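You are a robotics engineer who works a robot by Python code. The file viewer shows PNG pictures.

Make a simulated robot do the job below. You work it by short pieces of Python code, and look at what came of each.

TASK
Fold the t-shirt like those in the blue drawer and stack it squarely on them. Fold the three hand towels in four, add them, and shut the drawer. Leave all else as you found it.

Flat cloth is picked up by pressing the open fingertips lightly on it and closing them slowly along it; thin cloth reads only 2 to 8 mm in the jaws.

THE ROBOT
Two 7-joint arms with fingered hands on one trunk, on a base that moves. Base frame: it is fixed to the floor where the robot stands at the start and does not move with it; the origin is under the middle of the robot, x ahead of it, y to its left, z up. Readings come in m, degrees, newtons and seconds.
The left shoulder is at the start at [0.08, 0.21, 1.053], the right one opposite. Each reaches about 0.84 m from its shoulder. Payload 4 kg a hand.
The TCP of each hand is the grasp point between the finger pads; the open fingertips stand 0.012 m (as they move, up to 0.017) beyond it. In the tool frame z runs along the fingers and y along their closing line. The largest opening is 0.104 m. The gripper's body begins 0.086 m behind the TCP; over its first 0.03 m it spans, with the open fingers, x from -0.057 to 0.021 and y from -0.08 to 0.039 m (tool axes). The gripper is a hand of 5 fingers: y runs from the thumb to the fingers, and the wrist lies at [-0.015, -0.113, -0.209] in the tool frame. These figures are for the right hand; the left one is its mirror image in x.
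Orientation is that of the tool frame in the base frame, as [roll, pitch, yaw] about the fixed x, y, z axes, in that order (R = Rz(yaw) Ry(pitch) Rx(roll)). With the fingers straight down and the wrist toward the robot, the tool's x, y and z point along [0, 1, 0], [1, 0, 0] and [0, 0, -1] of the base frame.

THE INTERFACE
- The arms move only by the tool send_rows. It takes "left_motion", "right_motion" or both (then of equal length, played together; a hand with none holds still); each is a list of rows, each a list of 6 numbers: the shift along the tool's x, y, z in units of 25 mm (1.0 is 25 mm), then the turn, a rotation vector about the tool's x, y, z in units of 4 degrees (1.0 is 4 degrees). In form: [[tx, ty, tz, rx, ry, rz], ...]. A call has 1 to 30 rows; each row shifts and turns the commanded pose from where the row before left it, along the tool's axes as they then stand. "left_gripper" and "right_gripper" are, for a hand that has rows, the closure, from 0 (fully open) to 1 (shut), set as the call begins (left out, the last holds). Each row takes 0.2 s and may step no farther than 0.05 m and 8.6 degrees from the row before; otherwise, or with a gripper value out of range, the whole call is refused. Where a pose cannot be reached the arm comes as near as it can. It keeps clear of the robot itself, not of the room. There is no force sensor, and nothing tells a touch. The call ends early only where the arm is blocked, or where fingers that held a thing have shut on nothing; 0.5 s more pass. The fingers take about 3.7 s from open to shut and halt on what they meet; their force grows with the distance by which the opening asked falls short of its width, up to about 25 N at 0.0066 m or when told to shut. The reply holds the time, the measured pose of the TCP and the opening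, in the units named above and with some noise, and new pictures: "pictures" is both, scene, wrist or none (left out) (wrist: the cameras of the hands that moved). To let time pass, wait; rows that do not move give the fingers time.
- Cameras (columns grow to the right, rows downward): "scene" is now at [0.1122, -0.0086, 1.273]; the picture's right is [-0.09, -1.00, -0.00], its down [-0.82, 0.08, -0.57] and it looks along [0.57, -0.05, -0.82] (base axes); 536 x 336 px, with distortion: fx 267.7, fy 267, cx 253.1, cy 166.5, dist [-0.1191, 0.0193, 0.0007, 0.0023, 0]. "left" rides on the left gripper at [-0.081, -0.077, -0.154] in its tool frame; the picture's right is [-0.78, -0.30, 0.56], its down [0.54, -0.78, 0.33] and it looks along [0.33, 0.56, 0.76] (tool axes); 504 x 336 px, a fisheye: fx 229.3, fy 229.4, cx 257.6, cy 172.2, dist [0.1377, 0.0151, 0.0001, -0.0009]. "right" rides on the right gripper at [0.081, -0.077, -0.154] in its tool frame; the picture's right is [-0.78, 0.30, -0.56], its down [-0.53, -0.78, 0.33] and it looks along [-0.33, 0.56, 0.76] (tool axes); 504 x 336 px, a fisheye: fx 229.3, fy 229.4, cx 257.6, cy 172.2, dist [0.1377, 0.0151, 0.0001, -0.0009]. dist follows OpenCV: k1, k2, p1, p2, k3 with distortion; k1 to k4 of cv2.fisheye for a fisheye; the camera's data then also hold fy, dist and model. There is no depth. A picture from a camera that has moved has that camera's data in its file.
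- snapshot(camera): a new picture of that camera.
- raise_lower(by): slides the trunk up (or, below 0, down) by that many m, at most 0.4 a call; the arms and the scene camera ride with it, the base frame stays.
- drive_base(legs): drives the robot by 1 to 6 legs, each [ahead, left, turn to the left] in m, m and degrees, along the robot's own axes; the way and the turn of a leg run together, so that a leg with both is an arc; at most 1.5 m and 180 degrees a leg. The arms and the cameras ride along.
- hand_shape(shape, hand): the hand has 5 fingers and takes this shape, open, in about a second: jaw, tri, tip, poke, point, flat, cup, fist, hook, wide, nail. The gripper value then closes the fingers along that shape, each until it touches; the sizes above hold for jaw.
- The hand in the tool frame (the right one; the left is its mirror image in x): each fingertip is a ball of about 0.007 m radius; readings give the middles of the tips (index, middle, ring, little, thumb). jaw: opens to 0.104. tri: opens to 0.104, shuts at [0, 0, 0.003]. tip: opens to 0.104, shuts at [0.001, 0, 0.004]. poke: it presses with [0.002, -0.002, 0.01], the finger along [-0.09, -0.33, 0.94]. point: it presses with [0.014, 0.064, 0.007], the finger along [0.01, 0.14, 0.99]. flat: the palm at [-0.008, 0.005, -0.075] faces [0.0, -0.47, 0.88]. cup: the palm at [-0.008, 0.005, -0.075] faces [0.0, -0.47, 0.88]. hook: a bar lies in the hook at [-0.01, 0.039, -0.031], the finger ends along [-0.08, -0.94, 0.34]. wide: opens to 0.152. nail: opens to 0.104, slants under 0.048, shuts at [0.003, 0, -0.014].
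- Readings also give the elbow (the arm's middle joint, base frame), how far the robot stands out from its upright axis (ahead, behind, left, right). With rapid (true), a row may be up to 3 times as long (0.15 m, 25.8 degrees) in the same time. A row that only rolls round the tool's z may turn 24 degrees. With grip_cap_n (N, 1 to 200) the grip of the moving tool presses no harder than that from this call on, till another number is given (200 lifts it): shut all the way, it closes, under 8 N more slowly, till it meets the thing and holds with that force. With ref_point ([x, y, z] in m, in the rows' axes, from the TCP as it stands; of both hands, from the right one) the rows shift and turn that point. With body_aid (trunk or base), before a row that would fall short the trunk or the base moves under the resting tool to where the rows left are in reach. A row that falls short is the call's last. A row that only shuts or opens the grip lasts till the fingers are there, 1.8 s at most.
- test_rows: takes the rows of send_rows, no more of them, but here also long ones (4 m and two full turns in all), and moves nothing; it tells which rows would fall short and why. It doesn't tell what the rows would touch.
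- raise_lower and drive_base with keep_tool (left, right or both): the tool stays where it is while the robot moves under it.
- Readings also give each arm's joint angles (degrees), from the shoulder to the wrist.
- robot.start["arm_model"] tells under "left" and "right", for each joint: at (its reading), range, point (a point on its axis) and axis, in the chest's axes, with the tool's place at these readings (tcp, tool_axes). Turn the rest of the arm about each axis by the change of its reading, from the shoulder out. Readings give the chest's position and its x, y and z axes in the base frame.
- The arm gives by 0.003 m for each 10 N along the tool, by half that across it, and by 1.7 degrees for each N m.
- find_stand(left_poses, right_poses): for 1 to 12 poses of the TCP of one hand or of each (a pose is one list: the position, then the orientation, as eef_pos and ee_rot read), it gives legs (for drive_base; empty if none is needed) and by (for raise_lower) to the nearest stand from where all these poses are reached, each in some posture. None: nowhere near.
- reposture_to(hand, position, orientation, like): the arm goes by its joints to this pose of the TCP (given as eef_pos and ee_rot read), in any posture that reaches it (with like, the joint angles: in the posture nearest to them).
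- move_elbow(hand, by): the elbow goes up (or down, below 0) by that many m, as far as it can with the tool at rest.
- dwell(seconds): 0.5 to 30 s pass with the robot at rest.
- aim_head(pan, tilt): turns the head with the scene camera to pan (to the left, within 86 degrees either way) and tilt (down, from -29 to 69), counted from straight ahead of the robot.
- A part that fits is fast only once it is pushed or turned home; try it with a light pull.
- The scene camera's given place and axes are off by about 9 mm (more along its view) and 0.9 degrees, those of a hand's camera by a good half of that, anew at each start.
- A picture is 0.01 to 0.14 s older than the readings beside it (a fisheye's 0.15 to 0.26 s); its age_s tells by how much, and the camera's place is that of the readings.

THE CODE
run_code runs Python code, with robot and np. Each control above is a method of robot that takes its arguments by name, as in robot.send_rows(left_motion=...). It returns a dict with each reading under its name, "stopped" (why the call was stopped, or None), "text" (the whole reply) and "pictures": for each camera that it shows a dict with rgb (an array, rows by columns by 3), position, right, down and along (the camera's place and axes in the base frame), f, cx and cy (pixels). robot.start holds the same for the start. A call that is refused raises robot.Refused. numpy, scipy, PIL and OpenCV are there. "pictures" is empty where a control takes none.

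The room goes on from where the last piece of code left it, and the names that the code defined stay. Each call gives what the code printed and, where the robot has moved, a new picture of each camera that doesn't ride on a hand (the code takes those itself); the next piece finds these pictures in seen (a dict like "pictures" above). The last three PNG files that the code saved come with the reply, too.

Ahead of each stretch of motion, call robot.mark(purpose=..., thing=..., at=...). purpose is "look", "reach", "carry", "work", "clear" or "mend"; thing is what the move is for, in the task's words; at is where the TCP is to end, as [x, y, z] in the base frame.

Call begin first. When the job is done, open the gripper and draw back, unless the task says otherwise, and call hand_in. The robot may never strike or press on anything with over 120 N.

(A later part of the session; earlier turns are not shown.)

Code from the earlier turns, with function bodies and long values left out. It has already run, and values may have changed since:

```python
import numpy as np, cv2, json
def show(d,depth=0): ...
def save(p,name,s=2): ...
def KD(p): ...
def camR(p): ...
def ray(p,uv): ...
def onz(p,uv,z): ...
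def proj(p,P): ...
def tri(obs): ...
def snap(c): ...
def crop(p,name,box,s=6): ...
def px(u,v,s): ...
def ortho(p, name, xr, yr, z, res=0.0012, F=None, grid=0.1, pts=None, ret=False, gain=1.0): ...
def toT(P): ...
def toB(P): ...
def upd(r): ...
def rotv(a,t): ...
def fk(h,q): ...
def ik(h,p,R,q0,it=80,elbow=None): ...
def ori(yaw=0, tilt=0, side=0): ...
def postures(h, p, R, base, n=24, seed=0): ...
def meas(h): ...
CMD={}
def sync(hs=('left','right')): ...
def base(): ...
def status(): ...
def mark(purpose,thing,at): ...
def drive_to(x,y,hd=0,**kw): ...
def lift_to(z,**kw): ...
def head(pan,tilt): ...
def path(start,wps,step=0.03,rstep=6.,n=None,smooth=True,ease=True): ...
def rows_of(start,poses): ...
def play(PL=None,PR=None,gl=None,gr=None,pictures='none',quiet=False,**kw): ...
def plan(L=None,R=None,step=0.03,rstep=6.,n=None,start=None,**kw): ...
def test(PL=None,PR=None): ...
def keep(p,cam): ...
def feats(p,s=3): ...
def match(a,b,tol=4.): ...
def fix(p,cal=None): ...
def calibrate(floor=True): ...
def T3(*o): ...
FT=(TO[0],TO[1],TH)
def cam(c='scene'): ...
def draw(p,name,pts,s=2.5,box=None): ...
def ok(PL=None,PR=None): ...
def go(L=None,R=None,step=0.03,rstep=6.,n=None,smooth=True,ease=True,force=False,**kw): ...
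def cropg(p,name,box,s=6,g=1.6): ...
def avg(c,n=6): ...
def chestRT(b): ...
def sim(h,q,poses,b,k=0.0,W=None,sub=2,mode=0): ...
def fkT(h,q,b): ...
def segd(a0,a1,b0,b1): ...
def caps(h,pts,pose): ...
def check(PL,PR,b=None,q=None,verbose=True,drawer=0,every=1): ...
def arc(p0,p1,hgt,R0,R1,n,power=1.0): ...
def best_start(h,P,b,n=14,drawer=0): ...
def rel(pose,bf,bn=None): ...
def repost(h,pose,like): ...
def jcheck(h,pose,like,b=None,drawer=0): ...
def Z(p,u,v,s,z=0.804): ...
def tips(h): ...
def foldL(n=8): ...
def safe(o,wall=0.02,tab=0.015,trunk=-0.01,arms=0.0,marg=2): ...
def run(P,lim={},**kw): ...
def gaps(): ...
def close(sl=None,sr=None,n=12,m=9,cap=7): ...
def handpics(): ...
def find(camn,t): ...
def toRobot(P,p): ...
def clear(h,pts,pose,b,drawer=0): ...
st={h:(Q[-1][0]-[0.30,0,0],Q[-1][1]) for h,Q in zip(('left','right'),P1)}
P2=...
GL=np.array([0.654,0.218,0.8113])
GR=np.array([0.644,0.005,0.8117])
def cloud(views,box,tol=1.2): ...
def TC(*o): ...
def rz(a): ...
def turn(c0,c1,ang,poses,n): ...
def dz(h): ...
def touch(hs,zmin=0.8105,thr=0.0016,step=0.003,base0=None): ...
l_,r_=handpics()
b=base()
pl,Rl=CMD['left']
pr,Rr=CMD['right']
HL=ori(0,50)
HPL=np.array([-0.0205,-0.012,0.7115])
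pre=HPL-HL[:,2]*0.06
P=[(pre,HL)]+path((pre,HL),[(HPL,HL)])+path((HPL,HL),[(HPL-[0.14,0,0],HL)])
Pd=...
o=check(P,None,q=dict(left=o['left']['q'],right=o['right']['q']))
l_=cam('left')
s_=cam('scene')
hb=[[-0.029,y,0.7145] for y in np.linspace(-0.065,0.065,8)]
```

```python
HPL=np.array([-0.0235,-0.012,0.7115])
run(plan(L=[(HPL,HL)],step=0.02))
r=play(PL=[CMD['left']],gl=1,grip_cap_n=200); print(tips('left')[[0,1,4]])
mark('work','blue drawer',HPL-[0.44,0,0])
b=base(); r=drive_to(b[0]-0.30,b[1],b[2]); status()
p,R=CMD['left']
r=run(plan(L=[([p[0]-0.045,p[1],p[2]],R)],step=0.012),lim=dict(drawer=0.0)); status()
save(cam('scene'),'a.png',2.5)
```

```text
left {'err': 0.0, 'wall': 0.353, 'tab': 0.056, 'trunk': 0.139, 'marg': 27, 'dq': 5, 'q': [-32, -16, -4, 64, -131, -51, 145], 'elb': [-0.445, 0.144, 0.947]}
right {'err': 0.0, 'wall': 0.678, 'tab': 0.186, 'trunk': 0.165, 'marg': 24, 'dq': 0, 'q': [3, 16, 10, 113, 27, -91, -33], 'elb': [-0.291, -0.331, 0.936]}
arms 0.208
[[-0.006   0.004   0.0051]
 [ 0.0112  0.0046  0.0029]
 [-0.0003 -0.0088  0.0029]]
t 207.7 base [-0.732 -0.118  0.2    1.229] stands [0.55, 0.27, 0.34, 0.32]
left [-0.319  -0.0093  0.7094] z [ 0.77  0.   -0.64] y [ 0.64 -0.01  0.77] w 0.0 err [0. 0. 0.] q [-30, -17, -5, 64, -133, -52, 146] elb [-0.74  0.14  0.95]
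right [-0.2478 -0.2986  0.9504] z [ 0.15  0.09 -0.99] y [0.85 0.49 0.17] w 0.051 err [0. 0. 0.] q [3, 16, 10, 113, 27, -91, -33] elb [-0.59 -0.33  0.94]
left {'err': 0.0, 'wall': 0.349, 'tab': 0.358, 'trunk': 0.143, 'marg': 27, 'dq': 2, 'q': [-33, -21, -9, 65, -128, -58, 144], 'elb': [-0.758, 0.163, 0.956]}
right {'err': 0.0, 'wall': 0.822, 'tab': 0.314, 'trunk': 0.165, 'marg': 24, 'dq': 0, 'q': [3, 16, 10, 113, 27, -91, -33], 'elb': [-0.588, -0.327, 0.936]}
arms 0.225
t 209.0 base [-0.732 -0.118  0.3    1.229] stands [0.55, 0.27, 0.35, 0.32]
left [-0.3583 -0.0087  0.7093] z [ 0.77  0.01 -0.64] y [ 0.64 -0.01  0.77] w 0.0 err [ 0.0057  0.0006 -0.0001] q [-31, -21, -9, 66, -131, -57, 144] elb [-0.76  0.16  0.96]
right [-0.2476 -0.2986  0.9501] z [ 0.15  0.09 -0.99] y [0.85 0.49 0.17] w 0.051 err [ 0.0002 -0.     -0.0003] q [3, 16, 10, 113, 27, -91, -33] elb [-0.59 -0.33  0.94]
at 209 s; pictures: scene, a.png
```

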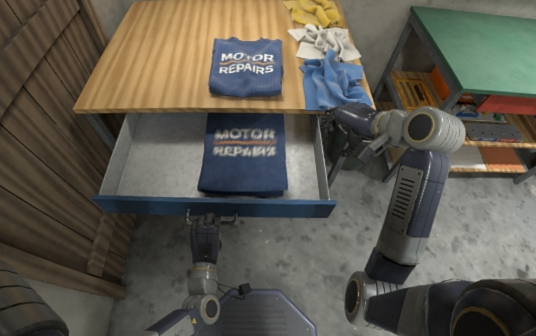

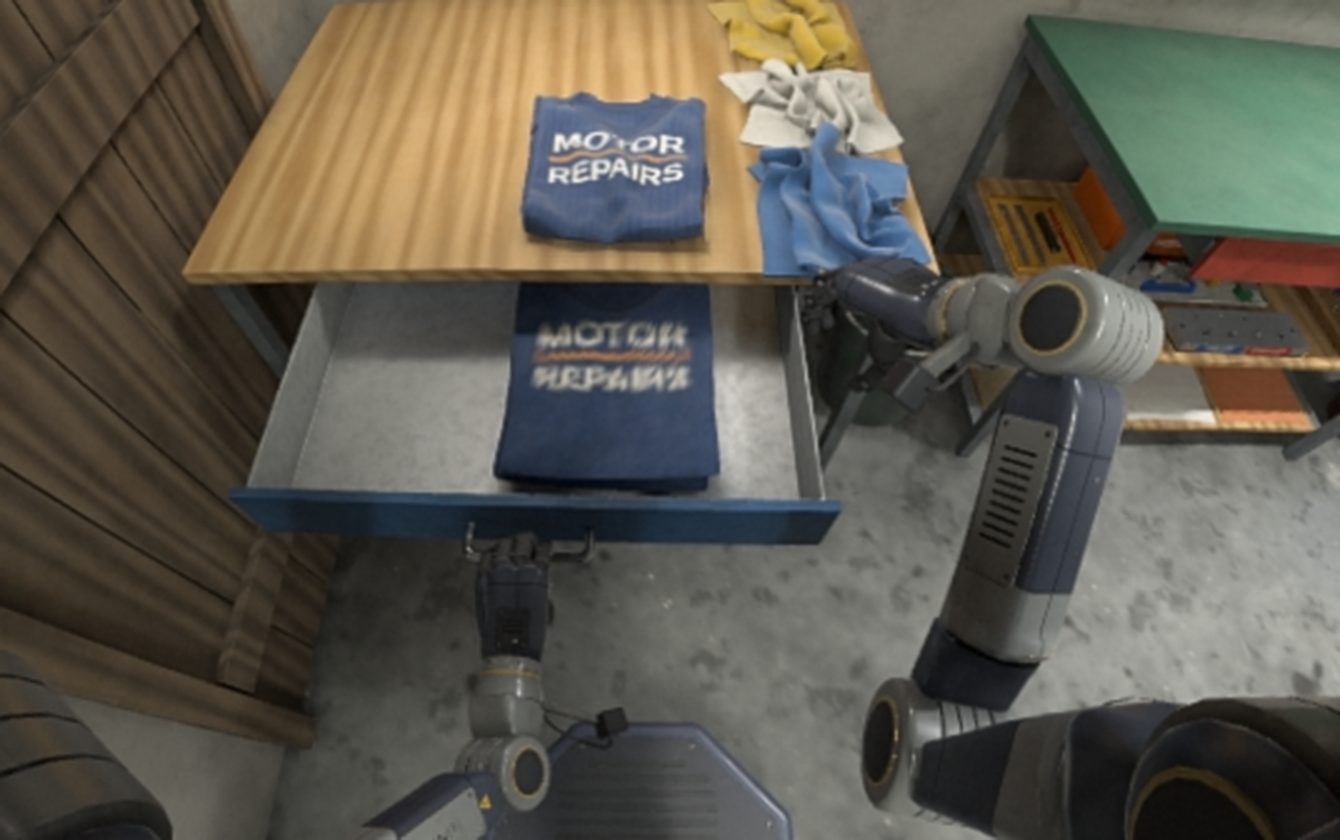

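```python
for d in (0.035,0.02,0.02,0.02,0.015):
    p,R=CMD['left']; P=plan(L=[([p[0]-d,p[1],p[2]],R)],step=0.01,ease=False)
    o=check(*P,verbose=False); assert safe(o) and ok(*P)
    r=play(*P); e=meas('left')[0]-CMD['left'][0]; print(meas('left')[0].round(4),e.round(4),tips('left')[[0,1,4],1].round(4),r['stopped'])
    if e[0]>0.009 or r['bad']: break
status(); s_=avg('scene'); ortho(s_,'a.png',(-0.52,0.1),(-0.4,0.4),0.712,F=FT,res=0.0007,grid=0.05,gain=1.4)
```

```text
[-0.3935 -0.0083  0.7093] [ 0.0055  0.001  -0.0001] [ 0.0049  0.0035 -0.0063] None
[-0.4129 -0.0081  0.7094] [0.0061 0.0012 0.    ] [ 0.0049  0.0035 -0.0063] None
[-0.4329 -0.0079  0.7093] [ 0.0061  0.0014 -0.0001] [ 0.0049  0.0035 -0.0063] None
[-0.4524 -0.0077  0.7092] [ 0.0065  0.0016 -0.0002] [ 0.0049  0.0035 -0.0063] None
left off by [ 0.018  0.001 -0.001]
STOPPED None | time_s: 213.7
left_eef_pos: [0.0717, -0.2171, 0.7084]
left_ee_rot: [129.7, -0.6, 103.1]
left_gripper_width: 0.0
left_shape: jaw
left_fingertips: [[-0.0062, 0.0079, 0.0051], [0.0114, 0.005, 0.0027], [0.0279, 0.0071, 0.0019], [0.0434, 0.0118, -0.0103], [-0.0006, -0.0044, 0.0025]]
left_joint angles: [-
[-0.4555 -0.0078  0.7084] [0. 0. 0.] [ 0.0079  0.005  -0.0044] None
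t 213.7 base [-0.731 -0.118  0.2    1.229] stands [0.55, 0.27, 0.38, 0.32]
left [-0.4555 -0.0078  0.7084] z [ 0.77  0.01 -0.64] y [ 0.64 -0.01  0.77] w 0.0 err [0. 0. 0.] q [-29, -31, -21, 66, -129, -71, 145] elb [-0.8   0.18  0.98]
right [-0.2448 -0.2985  0.949 ] z [ 0.15  0.09 -0.99] y [0.85 0.49 0.17] w 0.051 err [ 0.003   0.0001 -0.0014] q [3, 16, 10, 113, 27, -91, -33] elb [-0.59 -0.33  0.94]
at 214 s; pictures: scene, a.png
```

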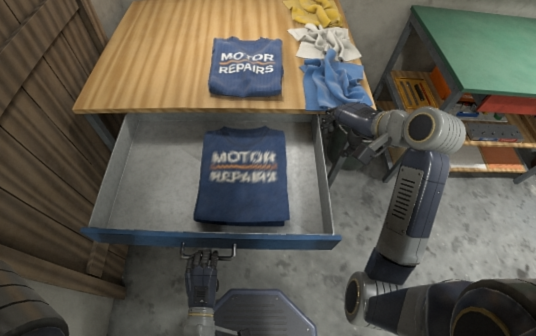

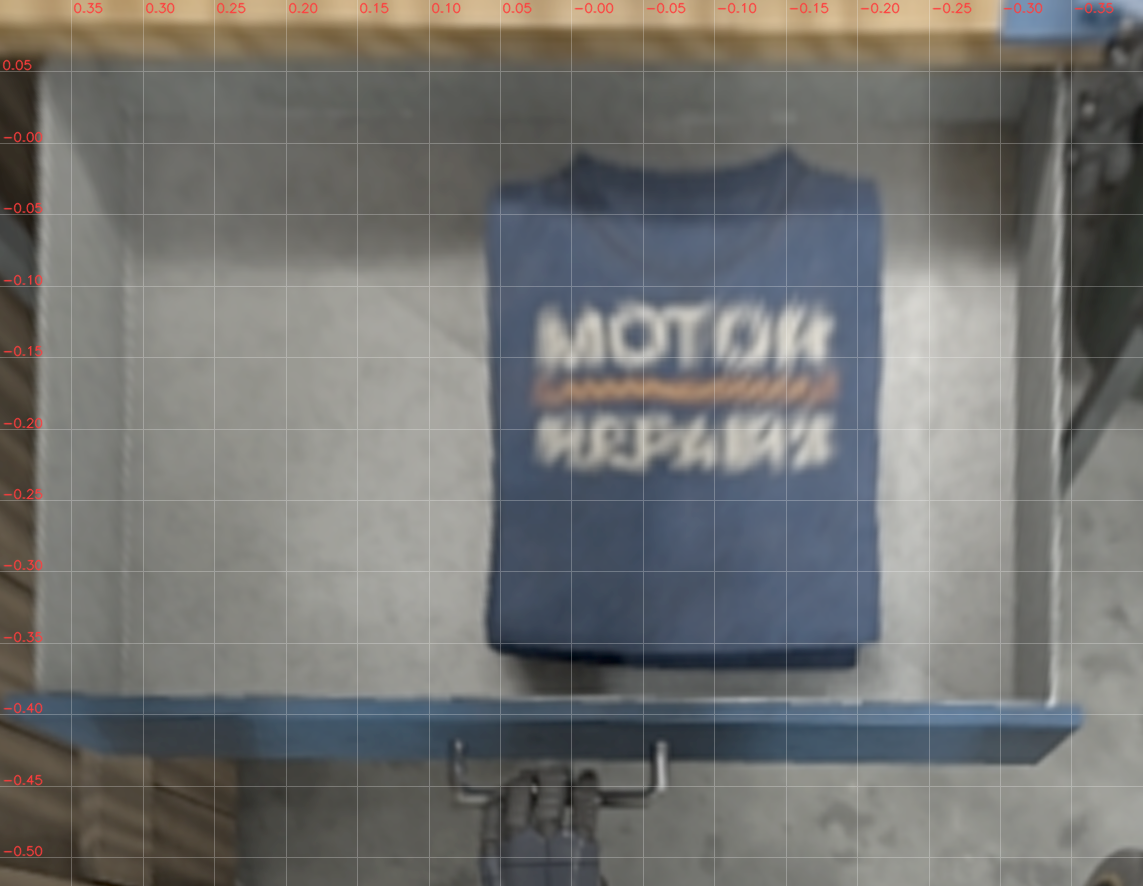

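```python
mark('clear','blue drawer handle',[-0.5,0.0,0.80])
p,R=CMD['left']
r=upd(robot.send_rows(left_motion=rows_of((p,R),[(p+[0.009,0,0],R),(p+[0.018,0,0.001],R)])))
sync(); print(meas('left')[0])
r=play(PL=[CMD['left']]*5,gl=0.62); sync()
p,R=CMD['left']
P=plan(L=[(p-R[:,2]*0.04,R),([-0.49,0.02,0.82],ori(-5,30)),([-0.38,0.05,0.92],ori(-15,20))],step=0.035,rstep=8)
DR=0.425
run(P,lim=dict(drawer=DR)); sync(); status()
B6=(-0.70,-0.08,0,1.17)
GL=np.array([0.056,0.0,0.825]); GR=np.array([0.052,-0.162,0.825])
def carry(GL,GR,YI=25,dy=0):
    W={}
    for h,G,s in(('left',GL,-1),('right',GR,1)):
        W[h]=[(G+[-0.02,0,0.03],ori(s*YI,32)),([-0.05,G[1]+dy,0.835],ori(s*YI,35)),([-0.16,G[1]+dy,0.78],ori(s*YI,30)),([-0.26,G[1]+dy,0.762],ori(s*YI,20)),([-0.33,G[1]+dy,0.752],ori(s*YI,10))]
    return W
W=carry(GL,GR); st={'left':(GL,ori(-25,30)),'right':(GR,ori(25,30))}
P2=plan(L=W['left'],R=W['right'],start=st,step=0.025)
for h,Q in zip(('left','right'),P2):
    for r in best_start(h,[st[h]]+Q,B6,16,drawer=DR)[:4]: print(h,r)
```

```text
[-0.45389411 -0.00777904  0.7085    ]
left {'err': 0.0, 'wall': 0.173, 'tab': 0.08, 'trunk': 0.059, 'marg': 2, 'dq': 29, 'q': [-72, -59, 37, 137, -12, -41, 55], 'elb': [-0.743, 0.339, 1.088]}
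right {'err': 0.0, 'wall': 0.825, 'tab': 0.172, 'trunk': 0.165, 'marg': 24, 'dq': 0, 'q': [3, 16, 10, 112, 27, -91, -33], 'elb': [-0.584, -0.33, 0.936]}
arms 0.2
Traceback (most recent call last):
  File "code71", line 9, in <module>
    run(P,lim=dict(drawer=DR)); sync(); status()
    ~~~^^^^^^^^^^^^^^^^^^^^^^^
  File "code42", line 8, in run
    if not safe(o,**{k:v for k,v in lim.items() if k!='drawer'}): raise RuntimeError('clearance')
                                                                  ^^^^^^^^^^^^^^^^^^^^^^^^^^^^^^^
RuntimeError: clearance
at 217 s; pictures: scene
```

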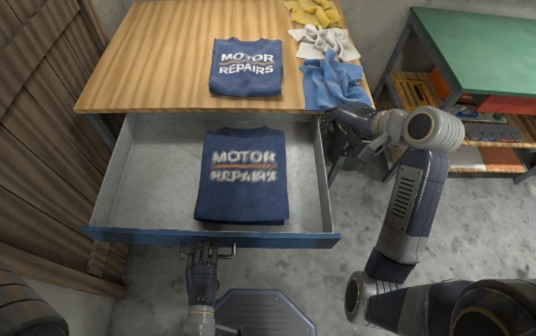

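```python
DR=0.425
B6=(-0.70,-0.08,0,1.17)
GL=np.array([0.056,0.0,0.825]); GR=np.array([0.052,-0.162,0.825])
def carry(GL,GR,YI=25,dy=0):
    W={}
    for h,G,s in(('left',GL,-1),('right',GR,1)):
        W[h]=[(G+[-0.02,0,0.03],ori(s*YI,32)),([-0.05,G[1]+dy,0.835],ori(s*YI,35)),([-0.16,G[1]+dy,0.78],ori(s*YI,30)),([-0.26,G[1]+dy,0.762],ori(s*YI,20)),([-0.33,G[1]+dy,0.752],ori(s*YI,10))]
    return W
W=carry(GL,GR); st={'left':(GL,ori(-25,30)),'right':(GR,ori(25,30))}
P2=plan(L=W['left'],R=W['right'],start=st,step=0.025)
for h,Q in zip(('left','right'),P2):
    for r in best_start(h,[st[h]]+Q,B6,16,drawer=DR)[:4]: print(h,r)
p,R=CMD['left']
P=plan(L=[(p-R[:,2]*0.04,R),([-0.48,0.0,0.81],ori(0,42)),([-0.38,0.0,0.87],ori(-10,40)),([-0.2,0.0,0.9],ori(-20,32)),([-0.04,0.0,0.92],ori(-25,30))],step=0.035,rstep=8)
o=check(*P,drawer=DR)
```

```text
left (np.float64(0.07490259542599197), array([  0.,  46.,  -9.,  41.,  48., -27., -46.]), array([0.375, 0.035, 0.088]), 32, np.float64(0.0), array([-0.42 ,  0.134,  0.948]))
left (np.float64(0.074902595382594), array([ -9.,  46.,  15.,  41.,  39., -31., -56.]), array([0.336, 0.035, 0.116]), 32, np.float64(0.0), array([-0.422,  0.093,  0.949]))
left (np.float64(0.07490259515839229), array([-16.,  48.,  33.,  41.,  32., -34., -63.]), array([0.304, 0.035, 0.126]), 32, np.float64(0.0), array([-0.42 ,  0.063,  0.959]))
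left (np.float64(0.05746080319408558), array([  18.,   69., -101.,   41.,  -12.,   -1.,   97.]), array([0.15 , 0.035, 0.167]), 11, np.float64(0.0), array([-0.362,  0.238,  1.065]))
right (np.float64(0.07490259546823863), array([  1.,  45.,  -9.,  43.,  48., -27., -45.]), array([0.678, 0.035, 0.083]), 32, np.float64(0.0), array([-0.424, -0.294,  0.944]))
right (np.float64(0.07490259540678805), array([ -9.,  45.,  15.,  43.,  39., -32., -55.]), array([0.678, 0.035, 0.114]), 32, np.float64(0.0), array([-0.426, -0.252,  0.946]))
right (np.float64(0.07490259521982956), array([-15.,  47.,  32.,  43.,  32., -35., -63.]), array([0.678, 0.035, 0.125]), 32, np.float64(0.0), array([-0.424, -0.224,  0.954]))
right (np.float64(0.05670310184612713), array([  20.,   69., -101.,   43.,  -13.,   -1.,   96.]), array([0.678, 0.035, 0.167]), 11, np.float64(0.0), array([-0.365, -0.402,  1.065]))
left {'err': 0.166, 'wall': 0.251, 'tab': 0.082, 'trunk': 0.058, 'marg': 1, 'dq': 32, 'q': [-106, -29, 90, 93, 51, -18, -23], 'elb': [-0.63, 0.235, 0.966]}
right {'err': 0.0, 'wall': 0.825, 'tab': 0.172, 'trunk': 0.165, 'marg': 24, 'dq': 0, 'q': [3, 16, 10, 112, 27, -91, -33], 'elb': [-0.584, -0.33, 0.936]}
arms 0.181
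at 217 s; pictures: none, as the robot has not moved
```

```python
p,R=CMD['left']
P=plan(L=[(p-R[:,2]*0.04,R),([-0.475,0.0,0.81],ori(0,48)),([-0.42,0.0,0.87],ori(-5,50))],step=0.035,rstep=8)
run(P,lim=dict(drawer=DR)); status()
mark('reach','folded t-shirt',[0.054,-0.08,0.825])
pL=rel(([-0.01,0.0,0.885],ori(-25,30)),B6); pR=rel(([-0.014,-0.162,0.885],ori(25,30)),B6)
qL=jcheck('left',pL,[0,42,-9,55,45,-42,-40],drawer=DR)
PRr=plan(R=[pR],step=0.035,rstep=8); o=check(*PRr,drawer=DR)
```

```text
left {'err': 0.0, 'wall': 0.273, 'tab': 0.082, 'trunk': 0.058, 'marg': 17, 'dq': 10, 'q': [-38, -48, -10, 109, -121, -49, 126], 'elb': [-0.833, 0.239, 1.042]}
right {'err': 0.0, 'wall': 0.825, 'tab': 0.172, 'trunk': 0.165, 'marg': 24, 'dq': 0, 'q': [3, 16, 10, 112, 27, -91, -33], 'elb': [-0.584, -0.33, 0.936]}
arms 0.182
t 218.5 base [-0.728 -0.121  0.1    1.23 ] stands [0.55, 0.27, 0.42, 0.32]
left [-4.203e-01 -1.000e-04  8.697e-01] z [ 0.76 -0.07 -0.64] y [ 0.64 -0.05  0.77] w 0.0405 err [-0.0003 -0.0001 -0.0003] q [-34, -48, -10, 109, -125, -46, 128] elb [-0.85  0.23  1.04]
right [-0.2481 -0.2986  0.9505] z [ 0.15  0.09 -0.99] y [0.85 0.49 0.17] w 0.051 err [0.     0.0002 0.0001] q [3, 16, 10, 112, 27, -91, -33] elb [-0.59 -0.33  0.94]
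left q [1, 34, -9, 71, 30, -42, -26] e 0.0 wall,tab,trunk [0.285 0.031 0.112] arms 0.157 tcp min [-0.42 -0.04  0.76] max [-0.04  0.03  0.94]
left {'err': 0.0, 'wall': 0.284, 'tab': 0.112, 'trunk': 0.113, 'marg': 18, 'dq': 1, 'q': [-35, -48, -10, 109, -125, -47, 128], 'elb': [-0.843, 0.228, 1.044]}
right {'err': 0.0, 'wall': 0.735, 'tab': 0.154, 'trunk': 0.167, 'marg': 28, 'dq': 7, 'q': [-8, 33, 6, 72, 28, -45, -33], 'elb': [-0.502, -0.308, 0.969]}
arms 0.18
at 218 s; pictures: scene
```

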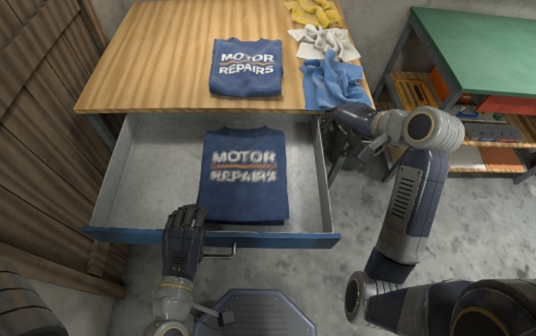

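```python
P=plan(L=[([-0.25,-0.02,0.93],ori(-15,40)),pL],R=[pR],step=0.035,rstep=8); o=check(*P,drawer=DR)
q={h:o[h]['q'] for h in('left','right')}
o2=check([rel(pL,base(),B6),st['left']]+P2[0],[rel(pR,base(),B6),st['right']]+P2[1],B6,q,drawer=DR)
if safe(o) and safe(o2) and max(o['left']['dq'],o2['left']['dq'])<30: run(P,lim=dict(drawer=DR),gl=0.55,gr=0.55); print('rows')
else:
    repost('left',pL,qL); run(PRr,lim=dict(drawer=DR),gr=0.55); print('repost')
drive_to(*B6[:3]); lift_to(B6[3]); status()
s_=avg('scene'); l_=avg('left'); r_=avg('right'); save(s_,'a.png',2.5); save(l_,'b.png',2.5); save(r_,'c.png',2.5)
```

```text
left {'err': 0.193, 'wall': 0.289, 'tab': 0.113, 'trunk': 0.094, 'marg': 1, 'dq': 43, 'q': [-106, -21, 91, 97, 44, -20, -23], 'elb': [-0.64, 0.197, 0.949]}
right {'err': 0.0, 'wall': 0.735, 'tab': 0.154, 'trunk': 0.166, 'marg': 26, 'dq': 4, 'q': [-7, 33, 6, 72, 28, -45, -33], 'elb': [-0.502, -0.308, 0.969]}
arms 0.089
left {'err': 0.253, 'wall': 0.25, 'tab': 0.035, 'trunk': 0.142, 'marg': 1, 'dq': 28, 'q': [-66, -26, 31, 115, 1, -46, 17], 'elb': [-0.693, 0.262, 0.909]}
right {'err': 0.0, 'wall': 0.678, 'tab': 0.035, 'trunk': 0.108, 'marg': 32, 'dq': 30, 'q': [-11, -21, -5, 115, 8, -48, -14], 'elb': [-0.746, -0.314, 0.898]}
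arms 0.054
left {'err': 0.0, 'wall': 0.414, 'tab': 0.155, 'trunk': 0.196, 'marg': 70, 'dq': 0, 'q': [2, 34, -9, 72, 29, -42, -25], 'elb': [-0.498, 0.098, 0.97]}
right {'err': 0.0, 'wall': 0.735, 'tab': 0.153, 'trunk': 0.167, 'marg': 27, 'dq': 7, 'q': [-8, 33, 6, 72, 28, -45, -33], 'elb': [-0.502, -0.308, 0.968]}
arms 0.09
repost
t 227.4 base [-0.701 -0.08   0.1    1.17 ] stands [0.74, 0.27, 0.28, 0.28]
left [-1.020e-02  4.000e-04  8.867e-01] z [ 0.45 -0.21 -0.87] y [ 0.78 -0.37  0.5 ] w 0.0405 err [0. 0. 0.] q [2, 34, -9, 72, 29, -42, -25] elb [-0.47  0.14  0.91]
right [-0.0144 -0.1624  0.8872] z [ 0.45  0.21 -0.87] y [0.79 0.37 0.5 ] w 0.047 err [0. 0. 0.] q [-7, 34, 6, 73, 28, -46, -32] elb [-0.48 -0.27  0.91]
at 227 s; pictures: scene, a.png, b.png, c.png
```

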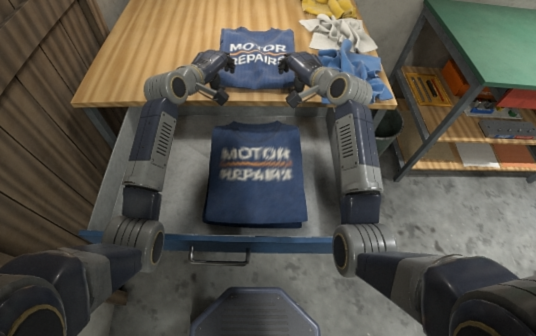

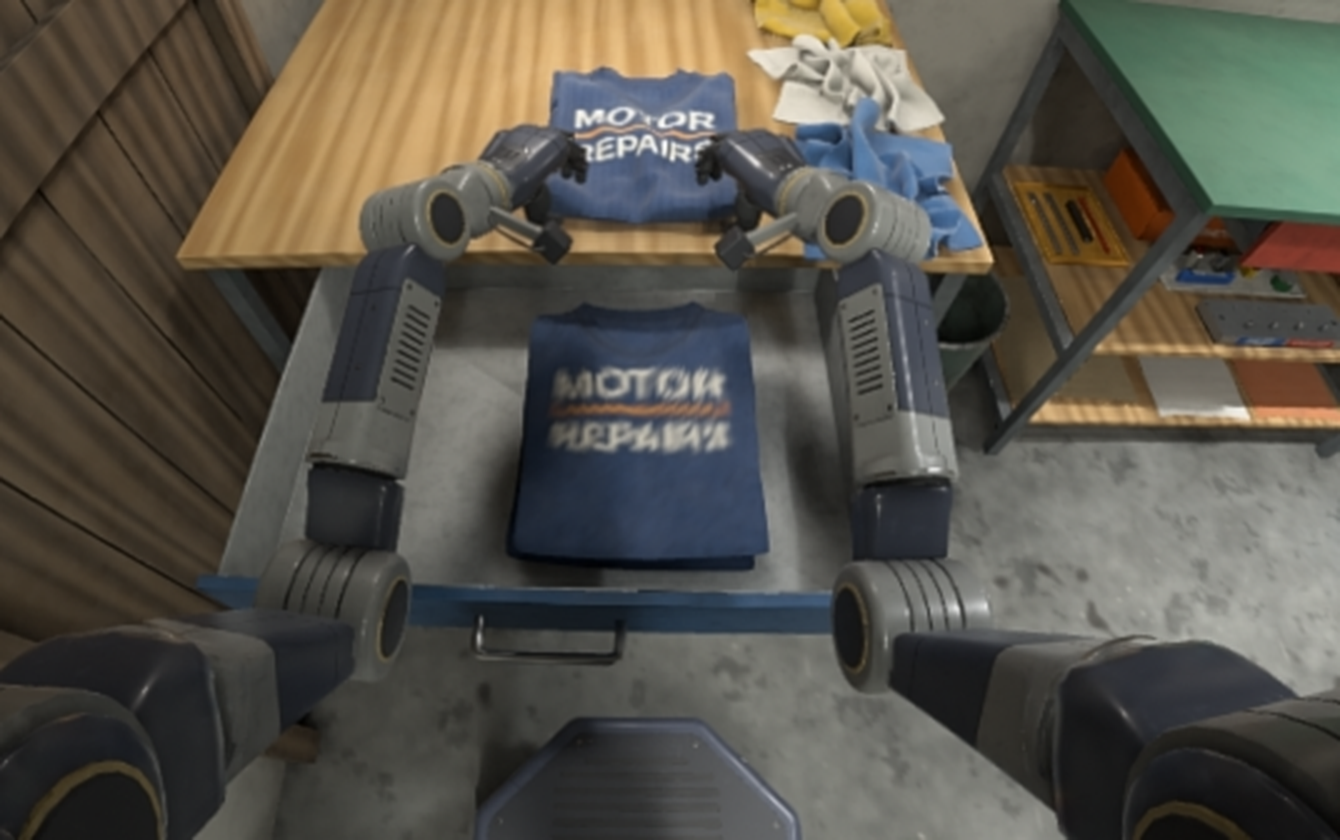

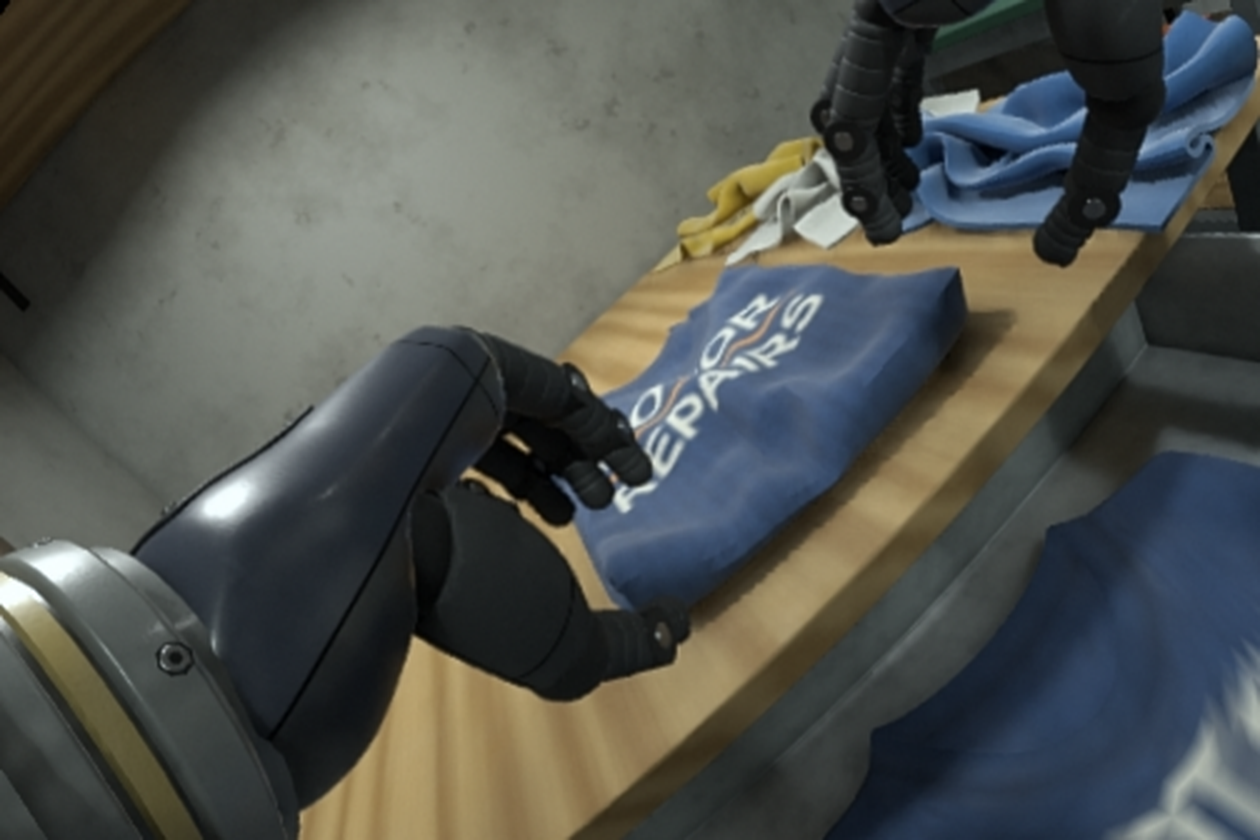

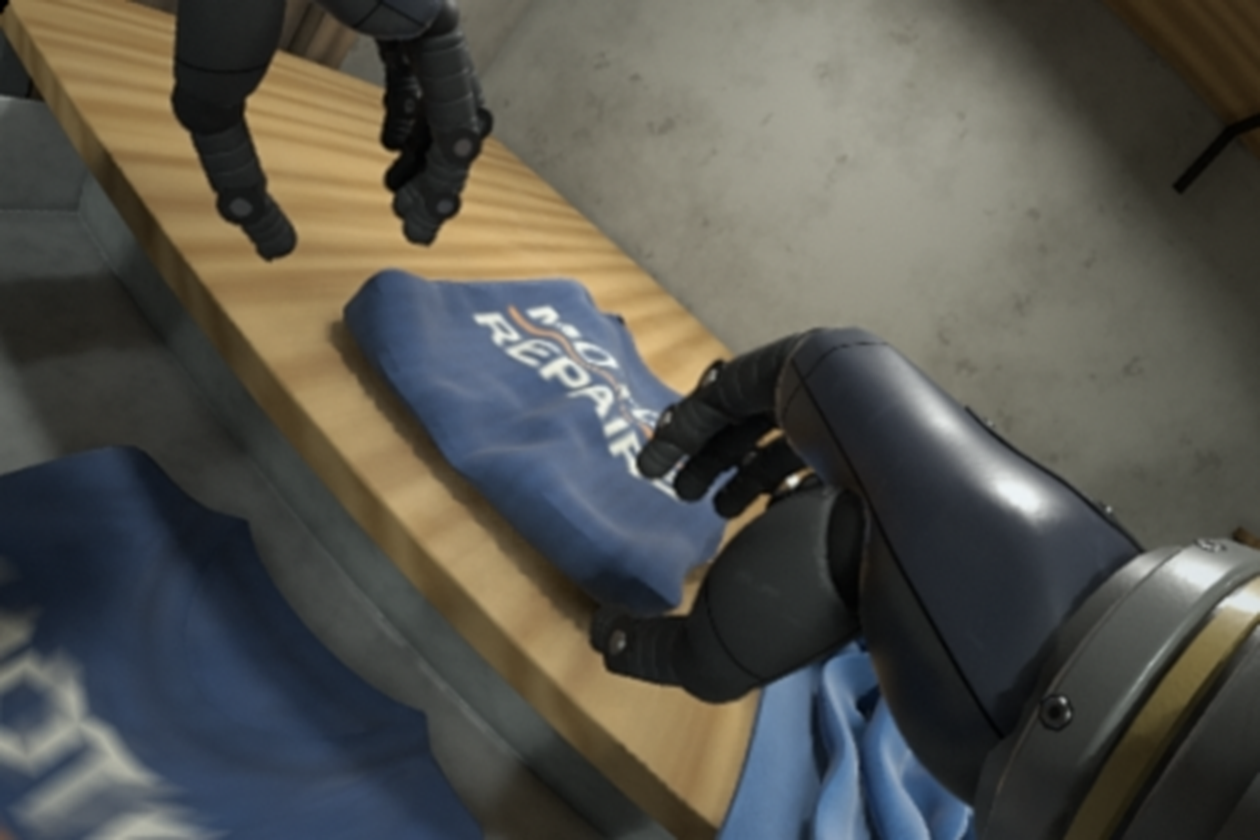

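```python
print('R top',T3((l_,958,268,2.5),(r_,683,600,2.5)))
print('L top',T3((r_,385,271,2.5),(l_,610,580,2.5)))
print('mid',T3((r_,462,474,2.5),(l_,836,484,2.5),(s_,640,222,2.5)))
ortho(s_,'a.png',(-0.52,0.1),(-0.4,0.4),0.712,F=FT,res=0.0007,grid=0.05,gain=1.4)
ortho(l_,'b.png',(-0.05,0.2),(-0.25,0.1),0.815,F=FT,res=0.0005,grid=0.05,gain=1.4)
ortho(r_,'c.png',(-0.05,0.2),(-0.25,0.1),0.815,F=FT,res=0.0005,grid=0.05,gain=1.4)
```

```text
R top (array([ 0.0424, -0.199 ,  0.8407]), [[-1.8, -1.8], [-2.0, 1.9]])
L top (array([0.0618, 0.0316, 0.8428]), [[-1.0, 0.8], [-1.0, -1.1]])
mid (array([ 0.0438, -0.0793,  0.8031]), [[-0.5, 0.6], [-1.5, -1.3], [-0.0, 0.5]])
at 227 s; pictures: a.png, b.png, c.png
```

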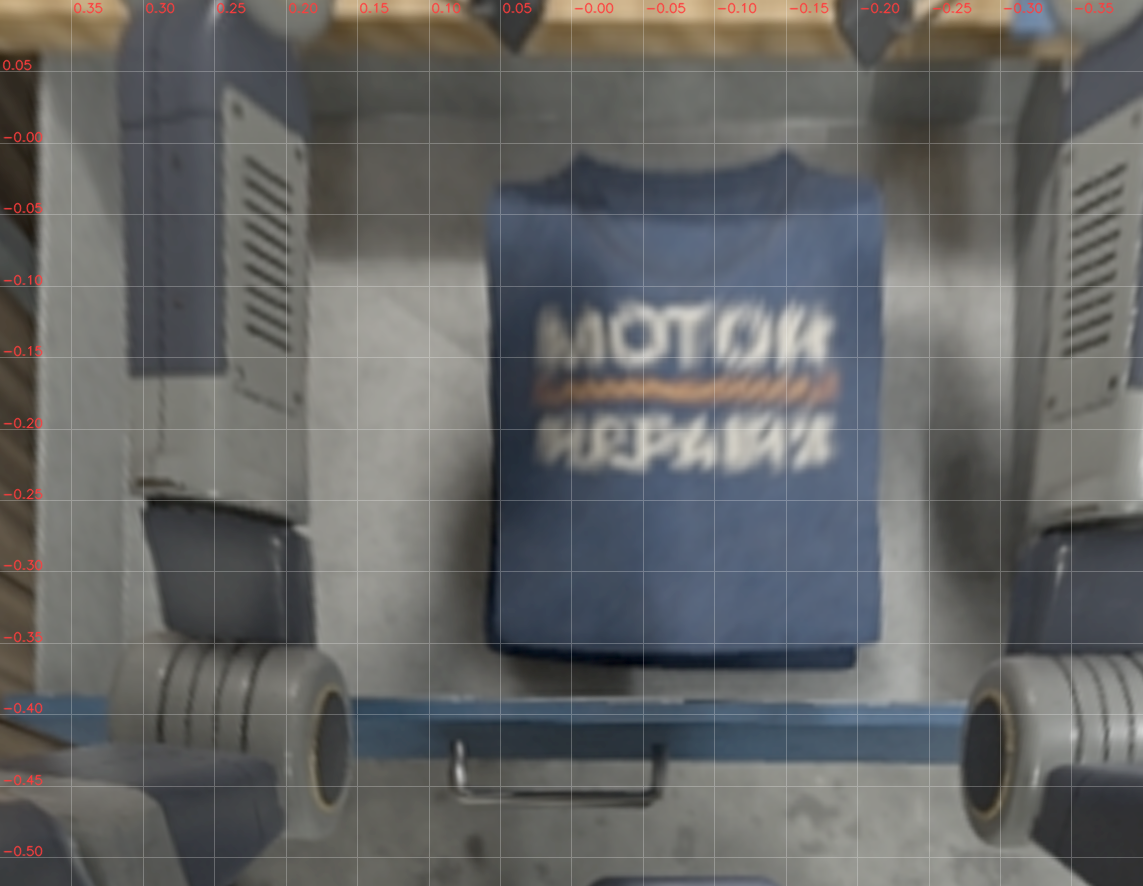

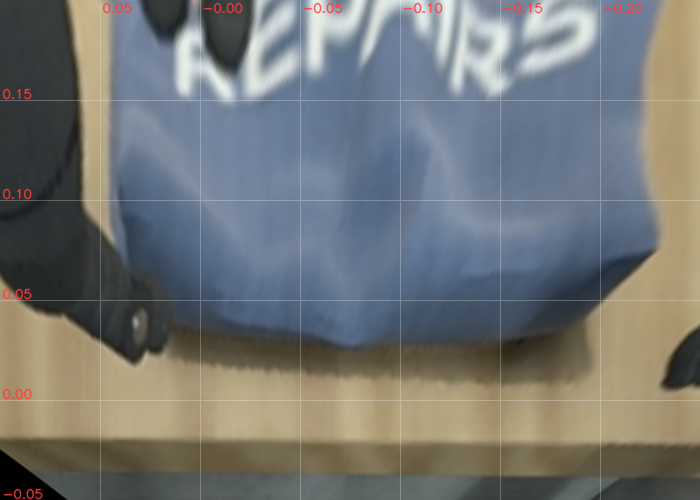

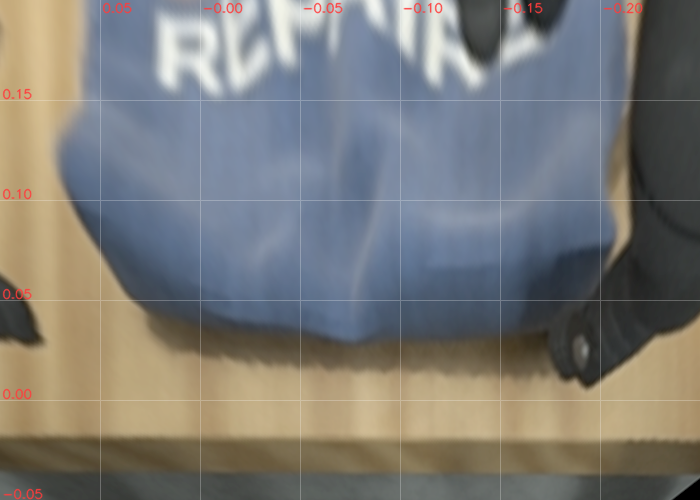

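```python
GL=np.array([0.063,0.003,0.8285]); GR=np.array([0.056,-0.165,0.8285]); YI=22
RL,RR=ori(-YI,25),ori(YI,25)
P=plan(L=[(GL+[-0.018,0,0.03],RL),(GL,RL)],R=[(GR+[-0.018,0,0.03],RR),(GR,RR)],step=0.02)
run(P,lim=dict(drawer=DR),gl=0.47,gr=0.47); gaps()
mark('carry','folded t-shirt',[-0.33,-0.08,0.752])
PL=path(CMD['left'],[(GL+[0.010,0,-0.008],None)],n=10)+[(GL+[0.010,0,-0.008],RL)]*3; PR=path(CMD['right'],[(GR+[0.010,0,-0.008],None)],n=10)+[(GR+[0.010,0,-0.008],RR)]*3
r=play(PL,PR,gl=1,gr=1,grip_cap_n=7); gaps()
P=plan(L=[(GL+[0,0,0.025],None)],R=[(GR+[0,0,0.025],None)],n=3); run(P,lim=dict(drawer=DR),gl=1,gr=1,grip_cap_n=18); gaps()
l_,r_=handpics(); save(l_,'a.png',2); save(r_,'b.png',2)
```

```text
left {'err': 0.0, 'wall': 0.375, 'tab': 0.05, 'trunk': 0.198, 'marg': 36, 'dq': 7, 'q': [-2, 50, -9, 38, 34, -29, -32], 'elb': [-0.407, 0.128, 0.962]}
right {'err': 0.0, 'wall': 0.676, 'tab': 0.05, 'trunk': 0.187, 'marg': 39, 'dq': 6, 'q': [-6, 48, 5, 41, 28, -33, -37], 'elb': [-0.416, -0.264, 0.954]}
arms 0.071
left gap idx/mid-thumb 0.0687 0.0702 dz -0.0012 | right gap idx/mid-thumb 0.0687 0.0683 dz -0.0005 | 
left gap idx/mid-thumb 0.0176 0.0184 dz 0.0021 | right gap idx/mid-thumb 0.0199 0.0209 dz 0.0033 | 
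left {'err': 0.0, 'wall': 0.381, 'tab': 0.053, 'trunk': 0.209, 'marg': 33, 'dq': 3, 'q': [-1, 50, -9, 42, 31, -33, -28], 'elb': [-0.405, 0.129, 0.964]}
right {'err': 0.0, 'wall': 0.669, 'tab': 0.053, 'trunk': 0.199, 'marg': 37, 'dq': 3, 'q': [-6, 48, 5, 45, 25, -37, -33], 'elb': [-0.414, -0.264, 0.956]}
arms 0.071
left gap idx/mid-thumb 0.0172 0.0182 dz 0.0 | right gap idx/mid-thumb 0.0205 0.0204 dz 0.0012 |
at 237 s; pictures: scene, h.png, a.png, b.png
```

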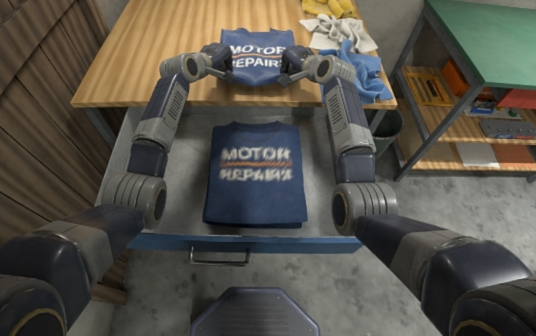

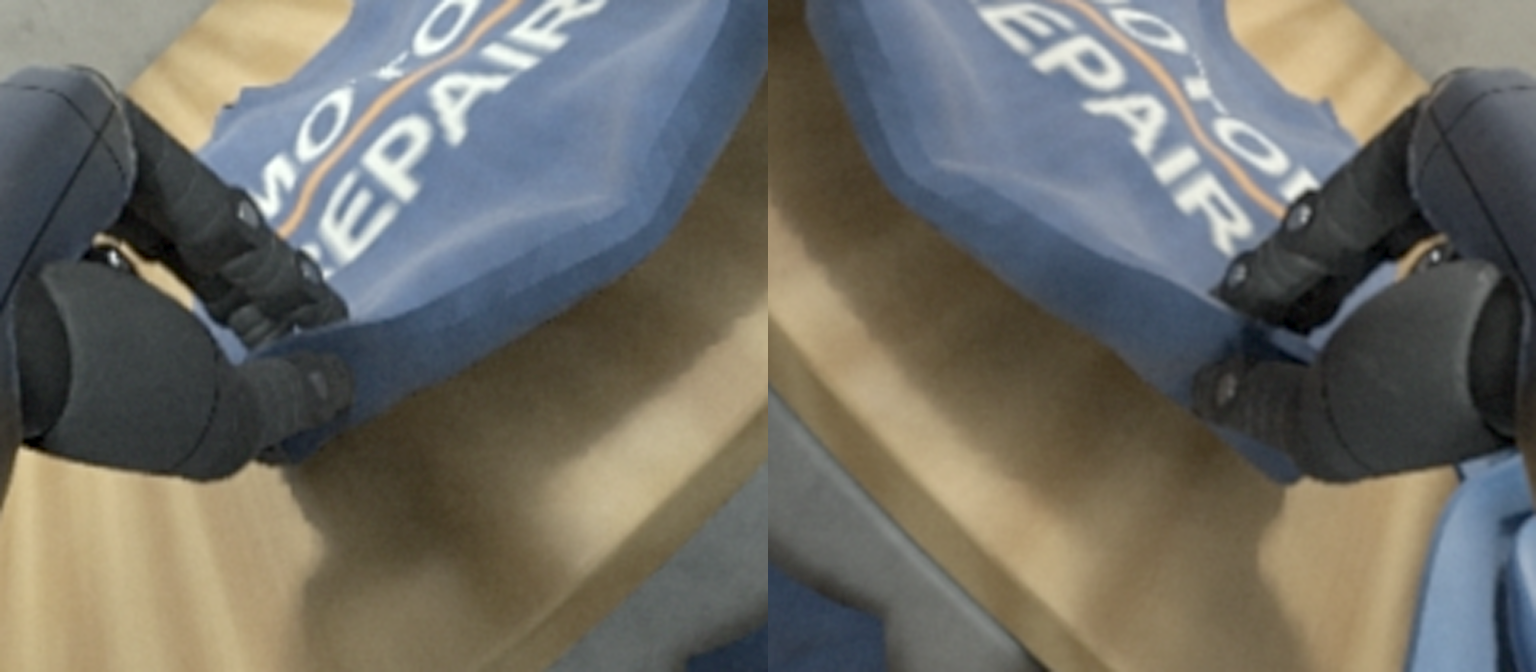

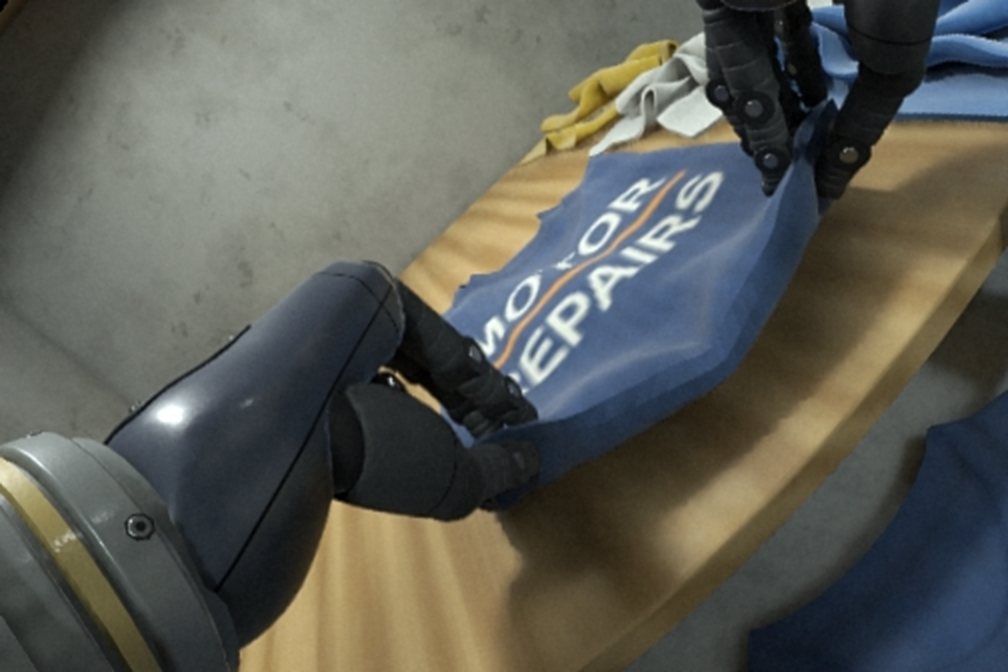

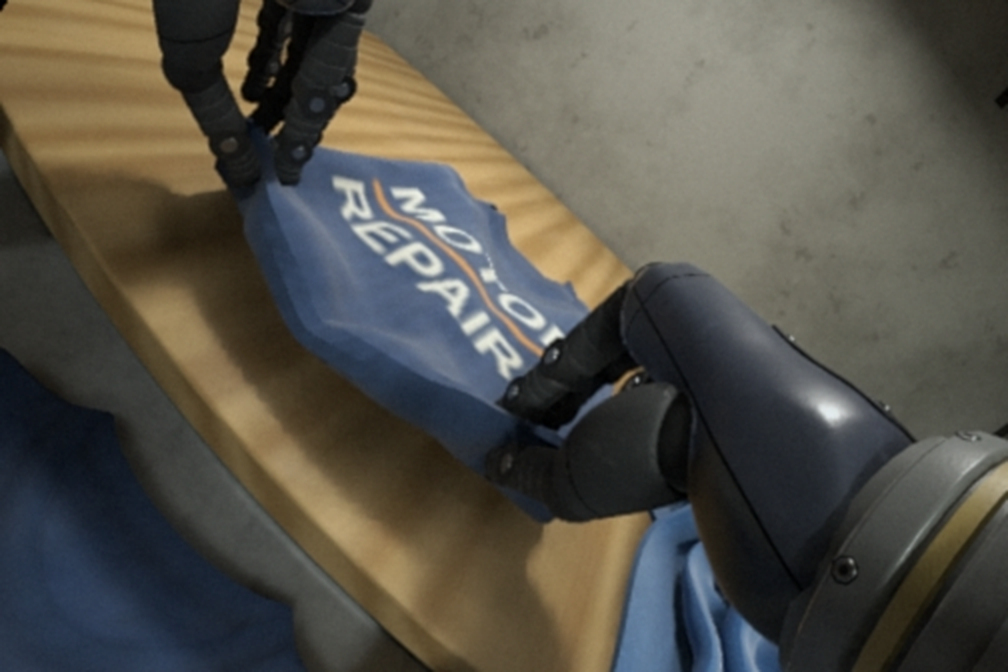

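```python
W={}
for h,G,s,dx in(('left',GL,-1,0.004),('right',GR,1,-0.003)):
    y=G[1]+0.002+(-s)*0.003
    W[h]=[([0.0+dx,y,0.85],ori(s*YI,32)),([-0.07+dx,y,0.83],ori(s*YI,35)),([-0.16+dx,y,0.79],ori(s*YI,32)),([-0.22+dx,y,0.775],ori(s*YI,27))]
P=plan(L=W['left'],R=W['right'],step=0.02); run(P,lim=dict(drawer=DR)); gaps()
s_=cam('scene'); cropg(s_,'a.png',(150,50,370,270),4.5,1.3); l_=cam('left'); r_=cam('right'); save(l_,'b.png',2); save(r_,'c.png',2)
```

```text
left {'err': 0.0, 'wall': 0.374, 'tab': 0.072, 'trunk': 0.121, 'marg': 45, 'dq': 8, 'q': [3, -9, -10, 101, 25, -32, -29], 'elb': [-0.689, 0.13, 0.876]}
right {'err': 0.0, 'wall': 0.686, 'tab': 0.073, 'trunk': 0.127, 'marg': 45, 'dq': 7, 'q': [-11, -10, 2, 102, 23, -31, -25], 'elb': [-0.694, -0.303, 0.878]}
arms 0.074
left gap idx/mid-thumb 0.0172 0.0182 dz -0.0001 | right gap idx/mid-thumb 0.0214 0.0204 dz 0.0006 |
at 242 s; pictures: scene, a.png, b.png, c.png
```

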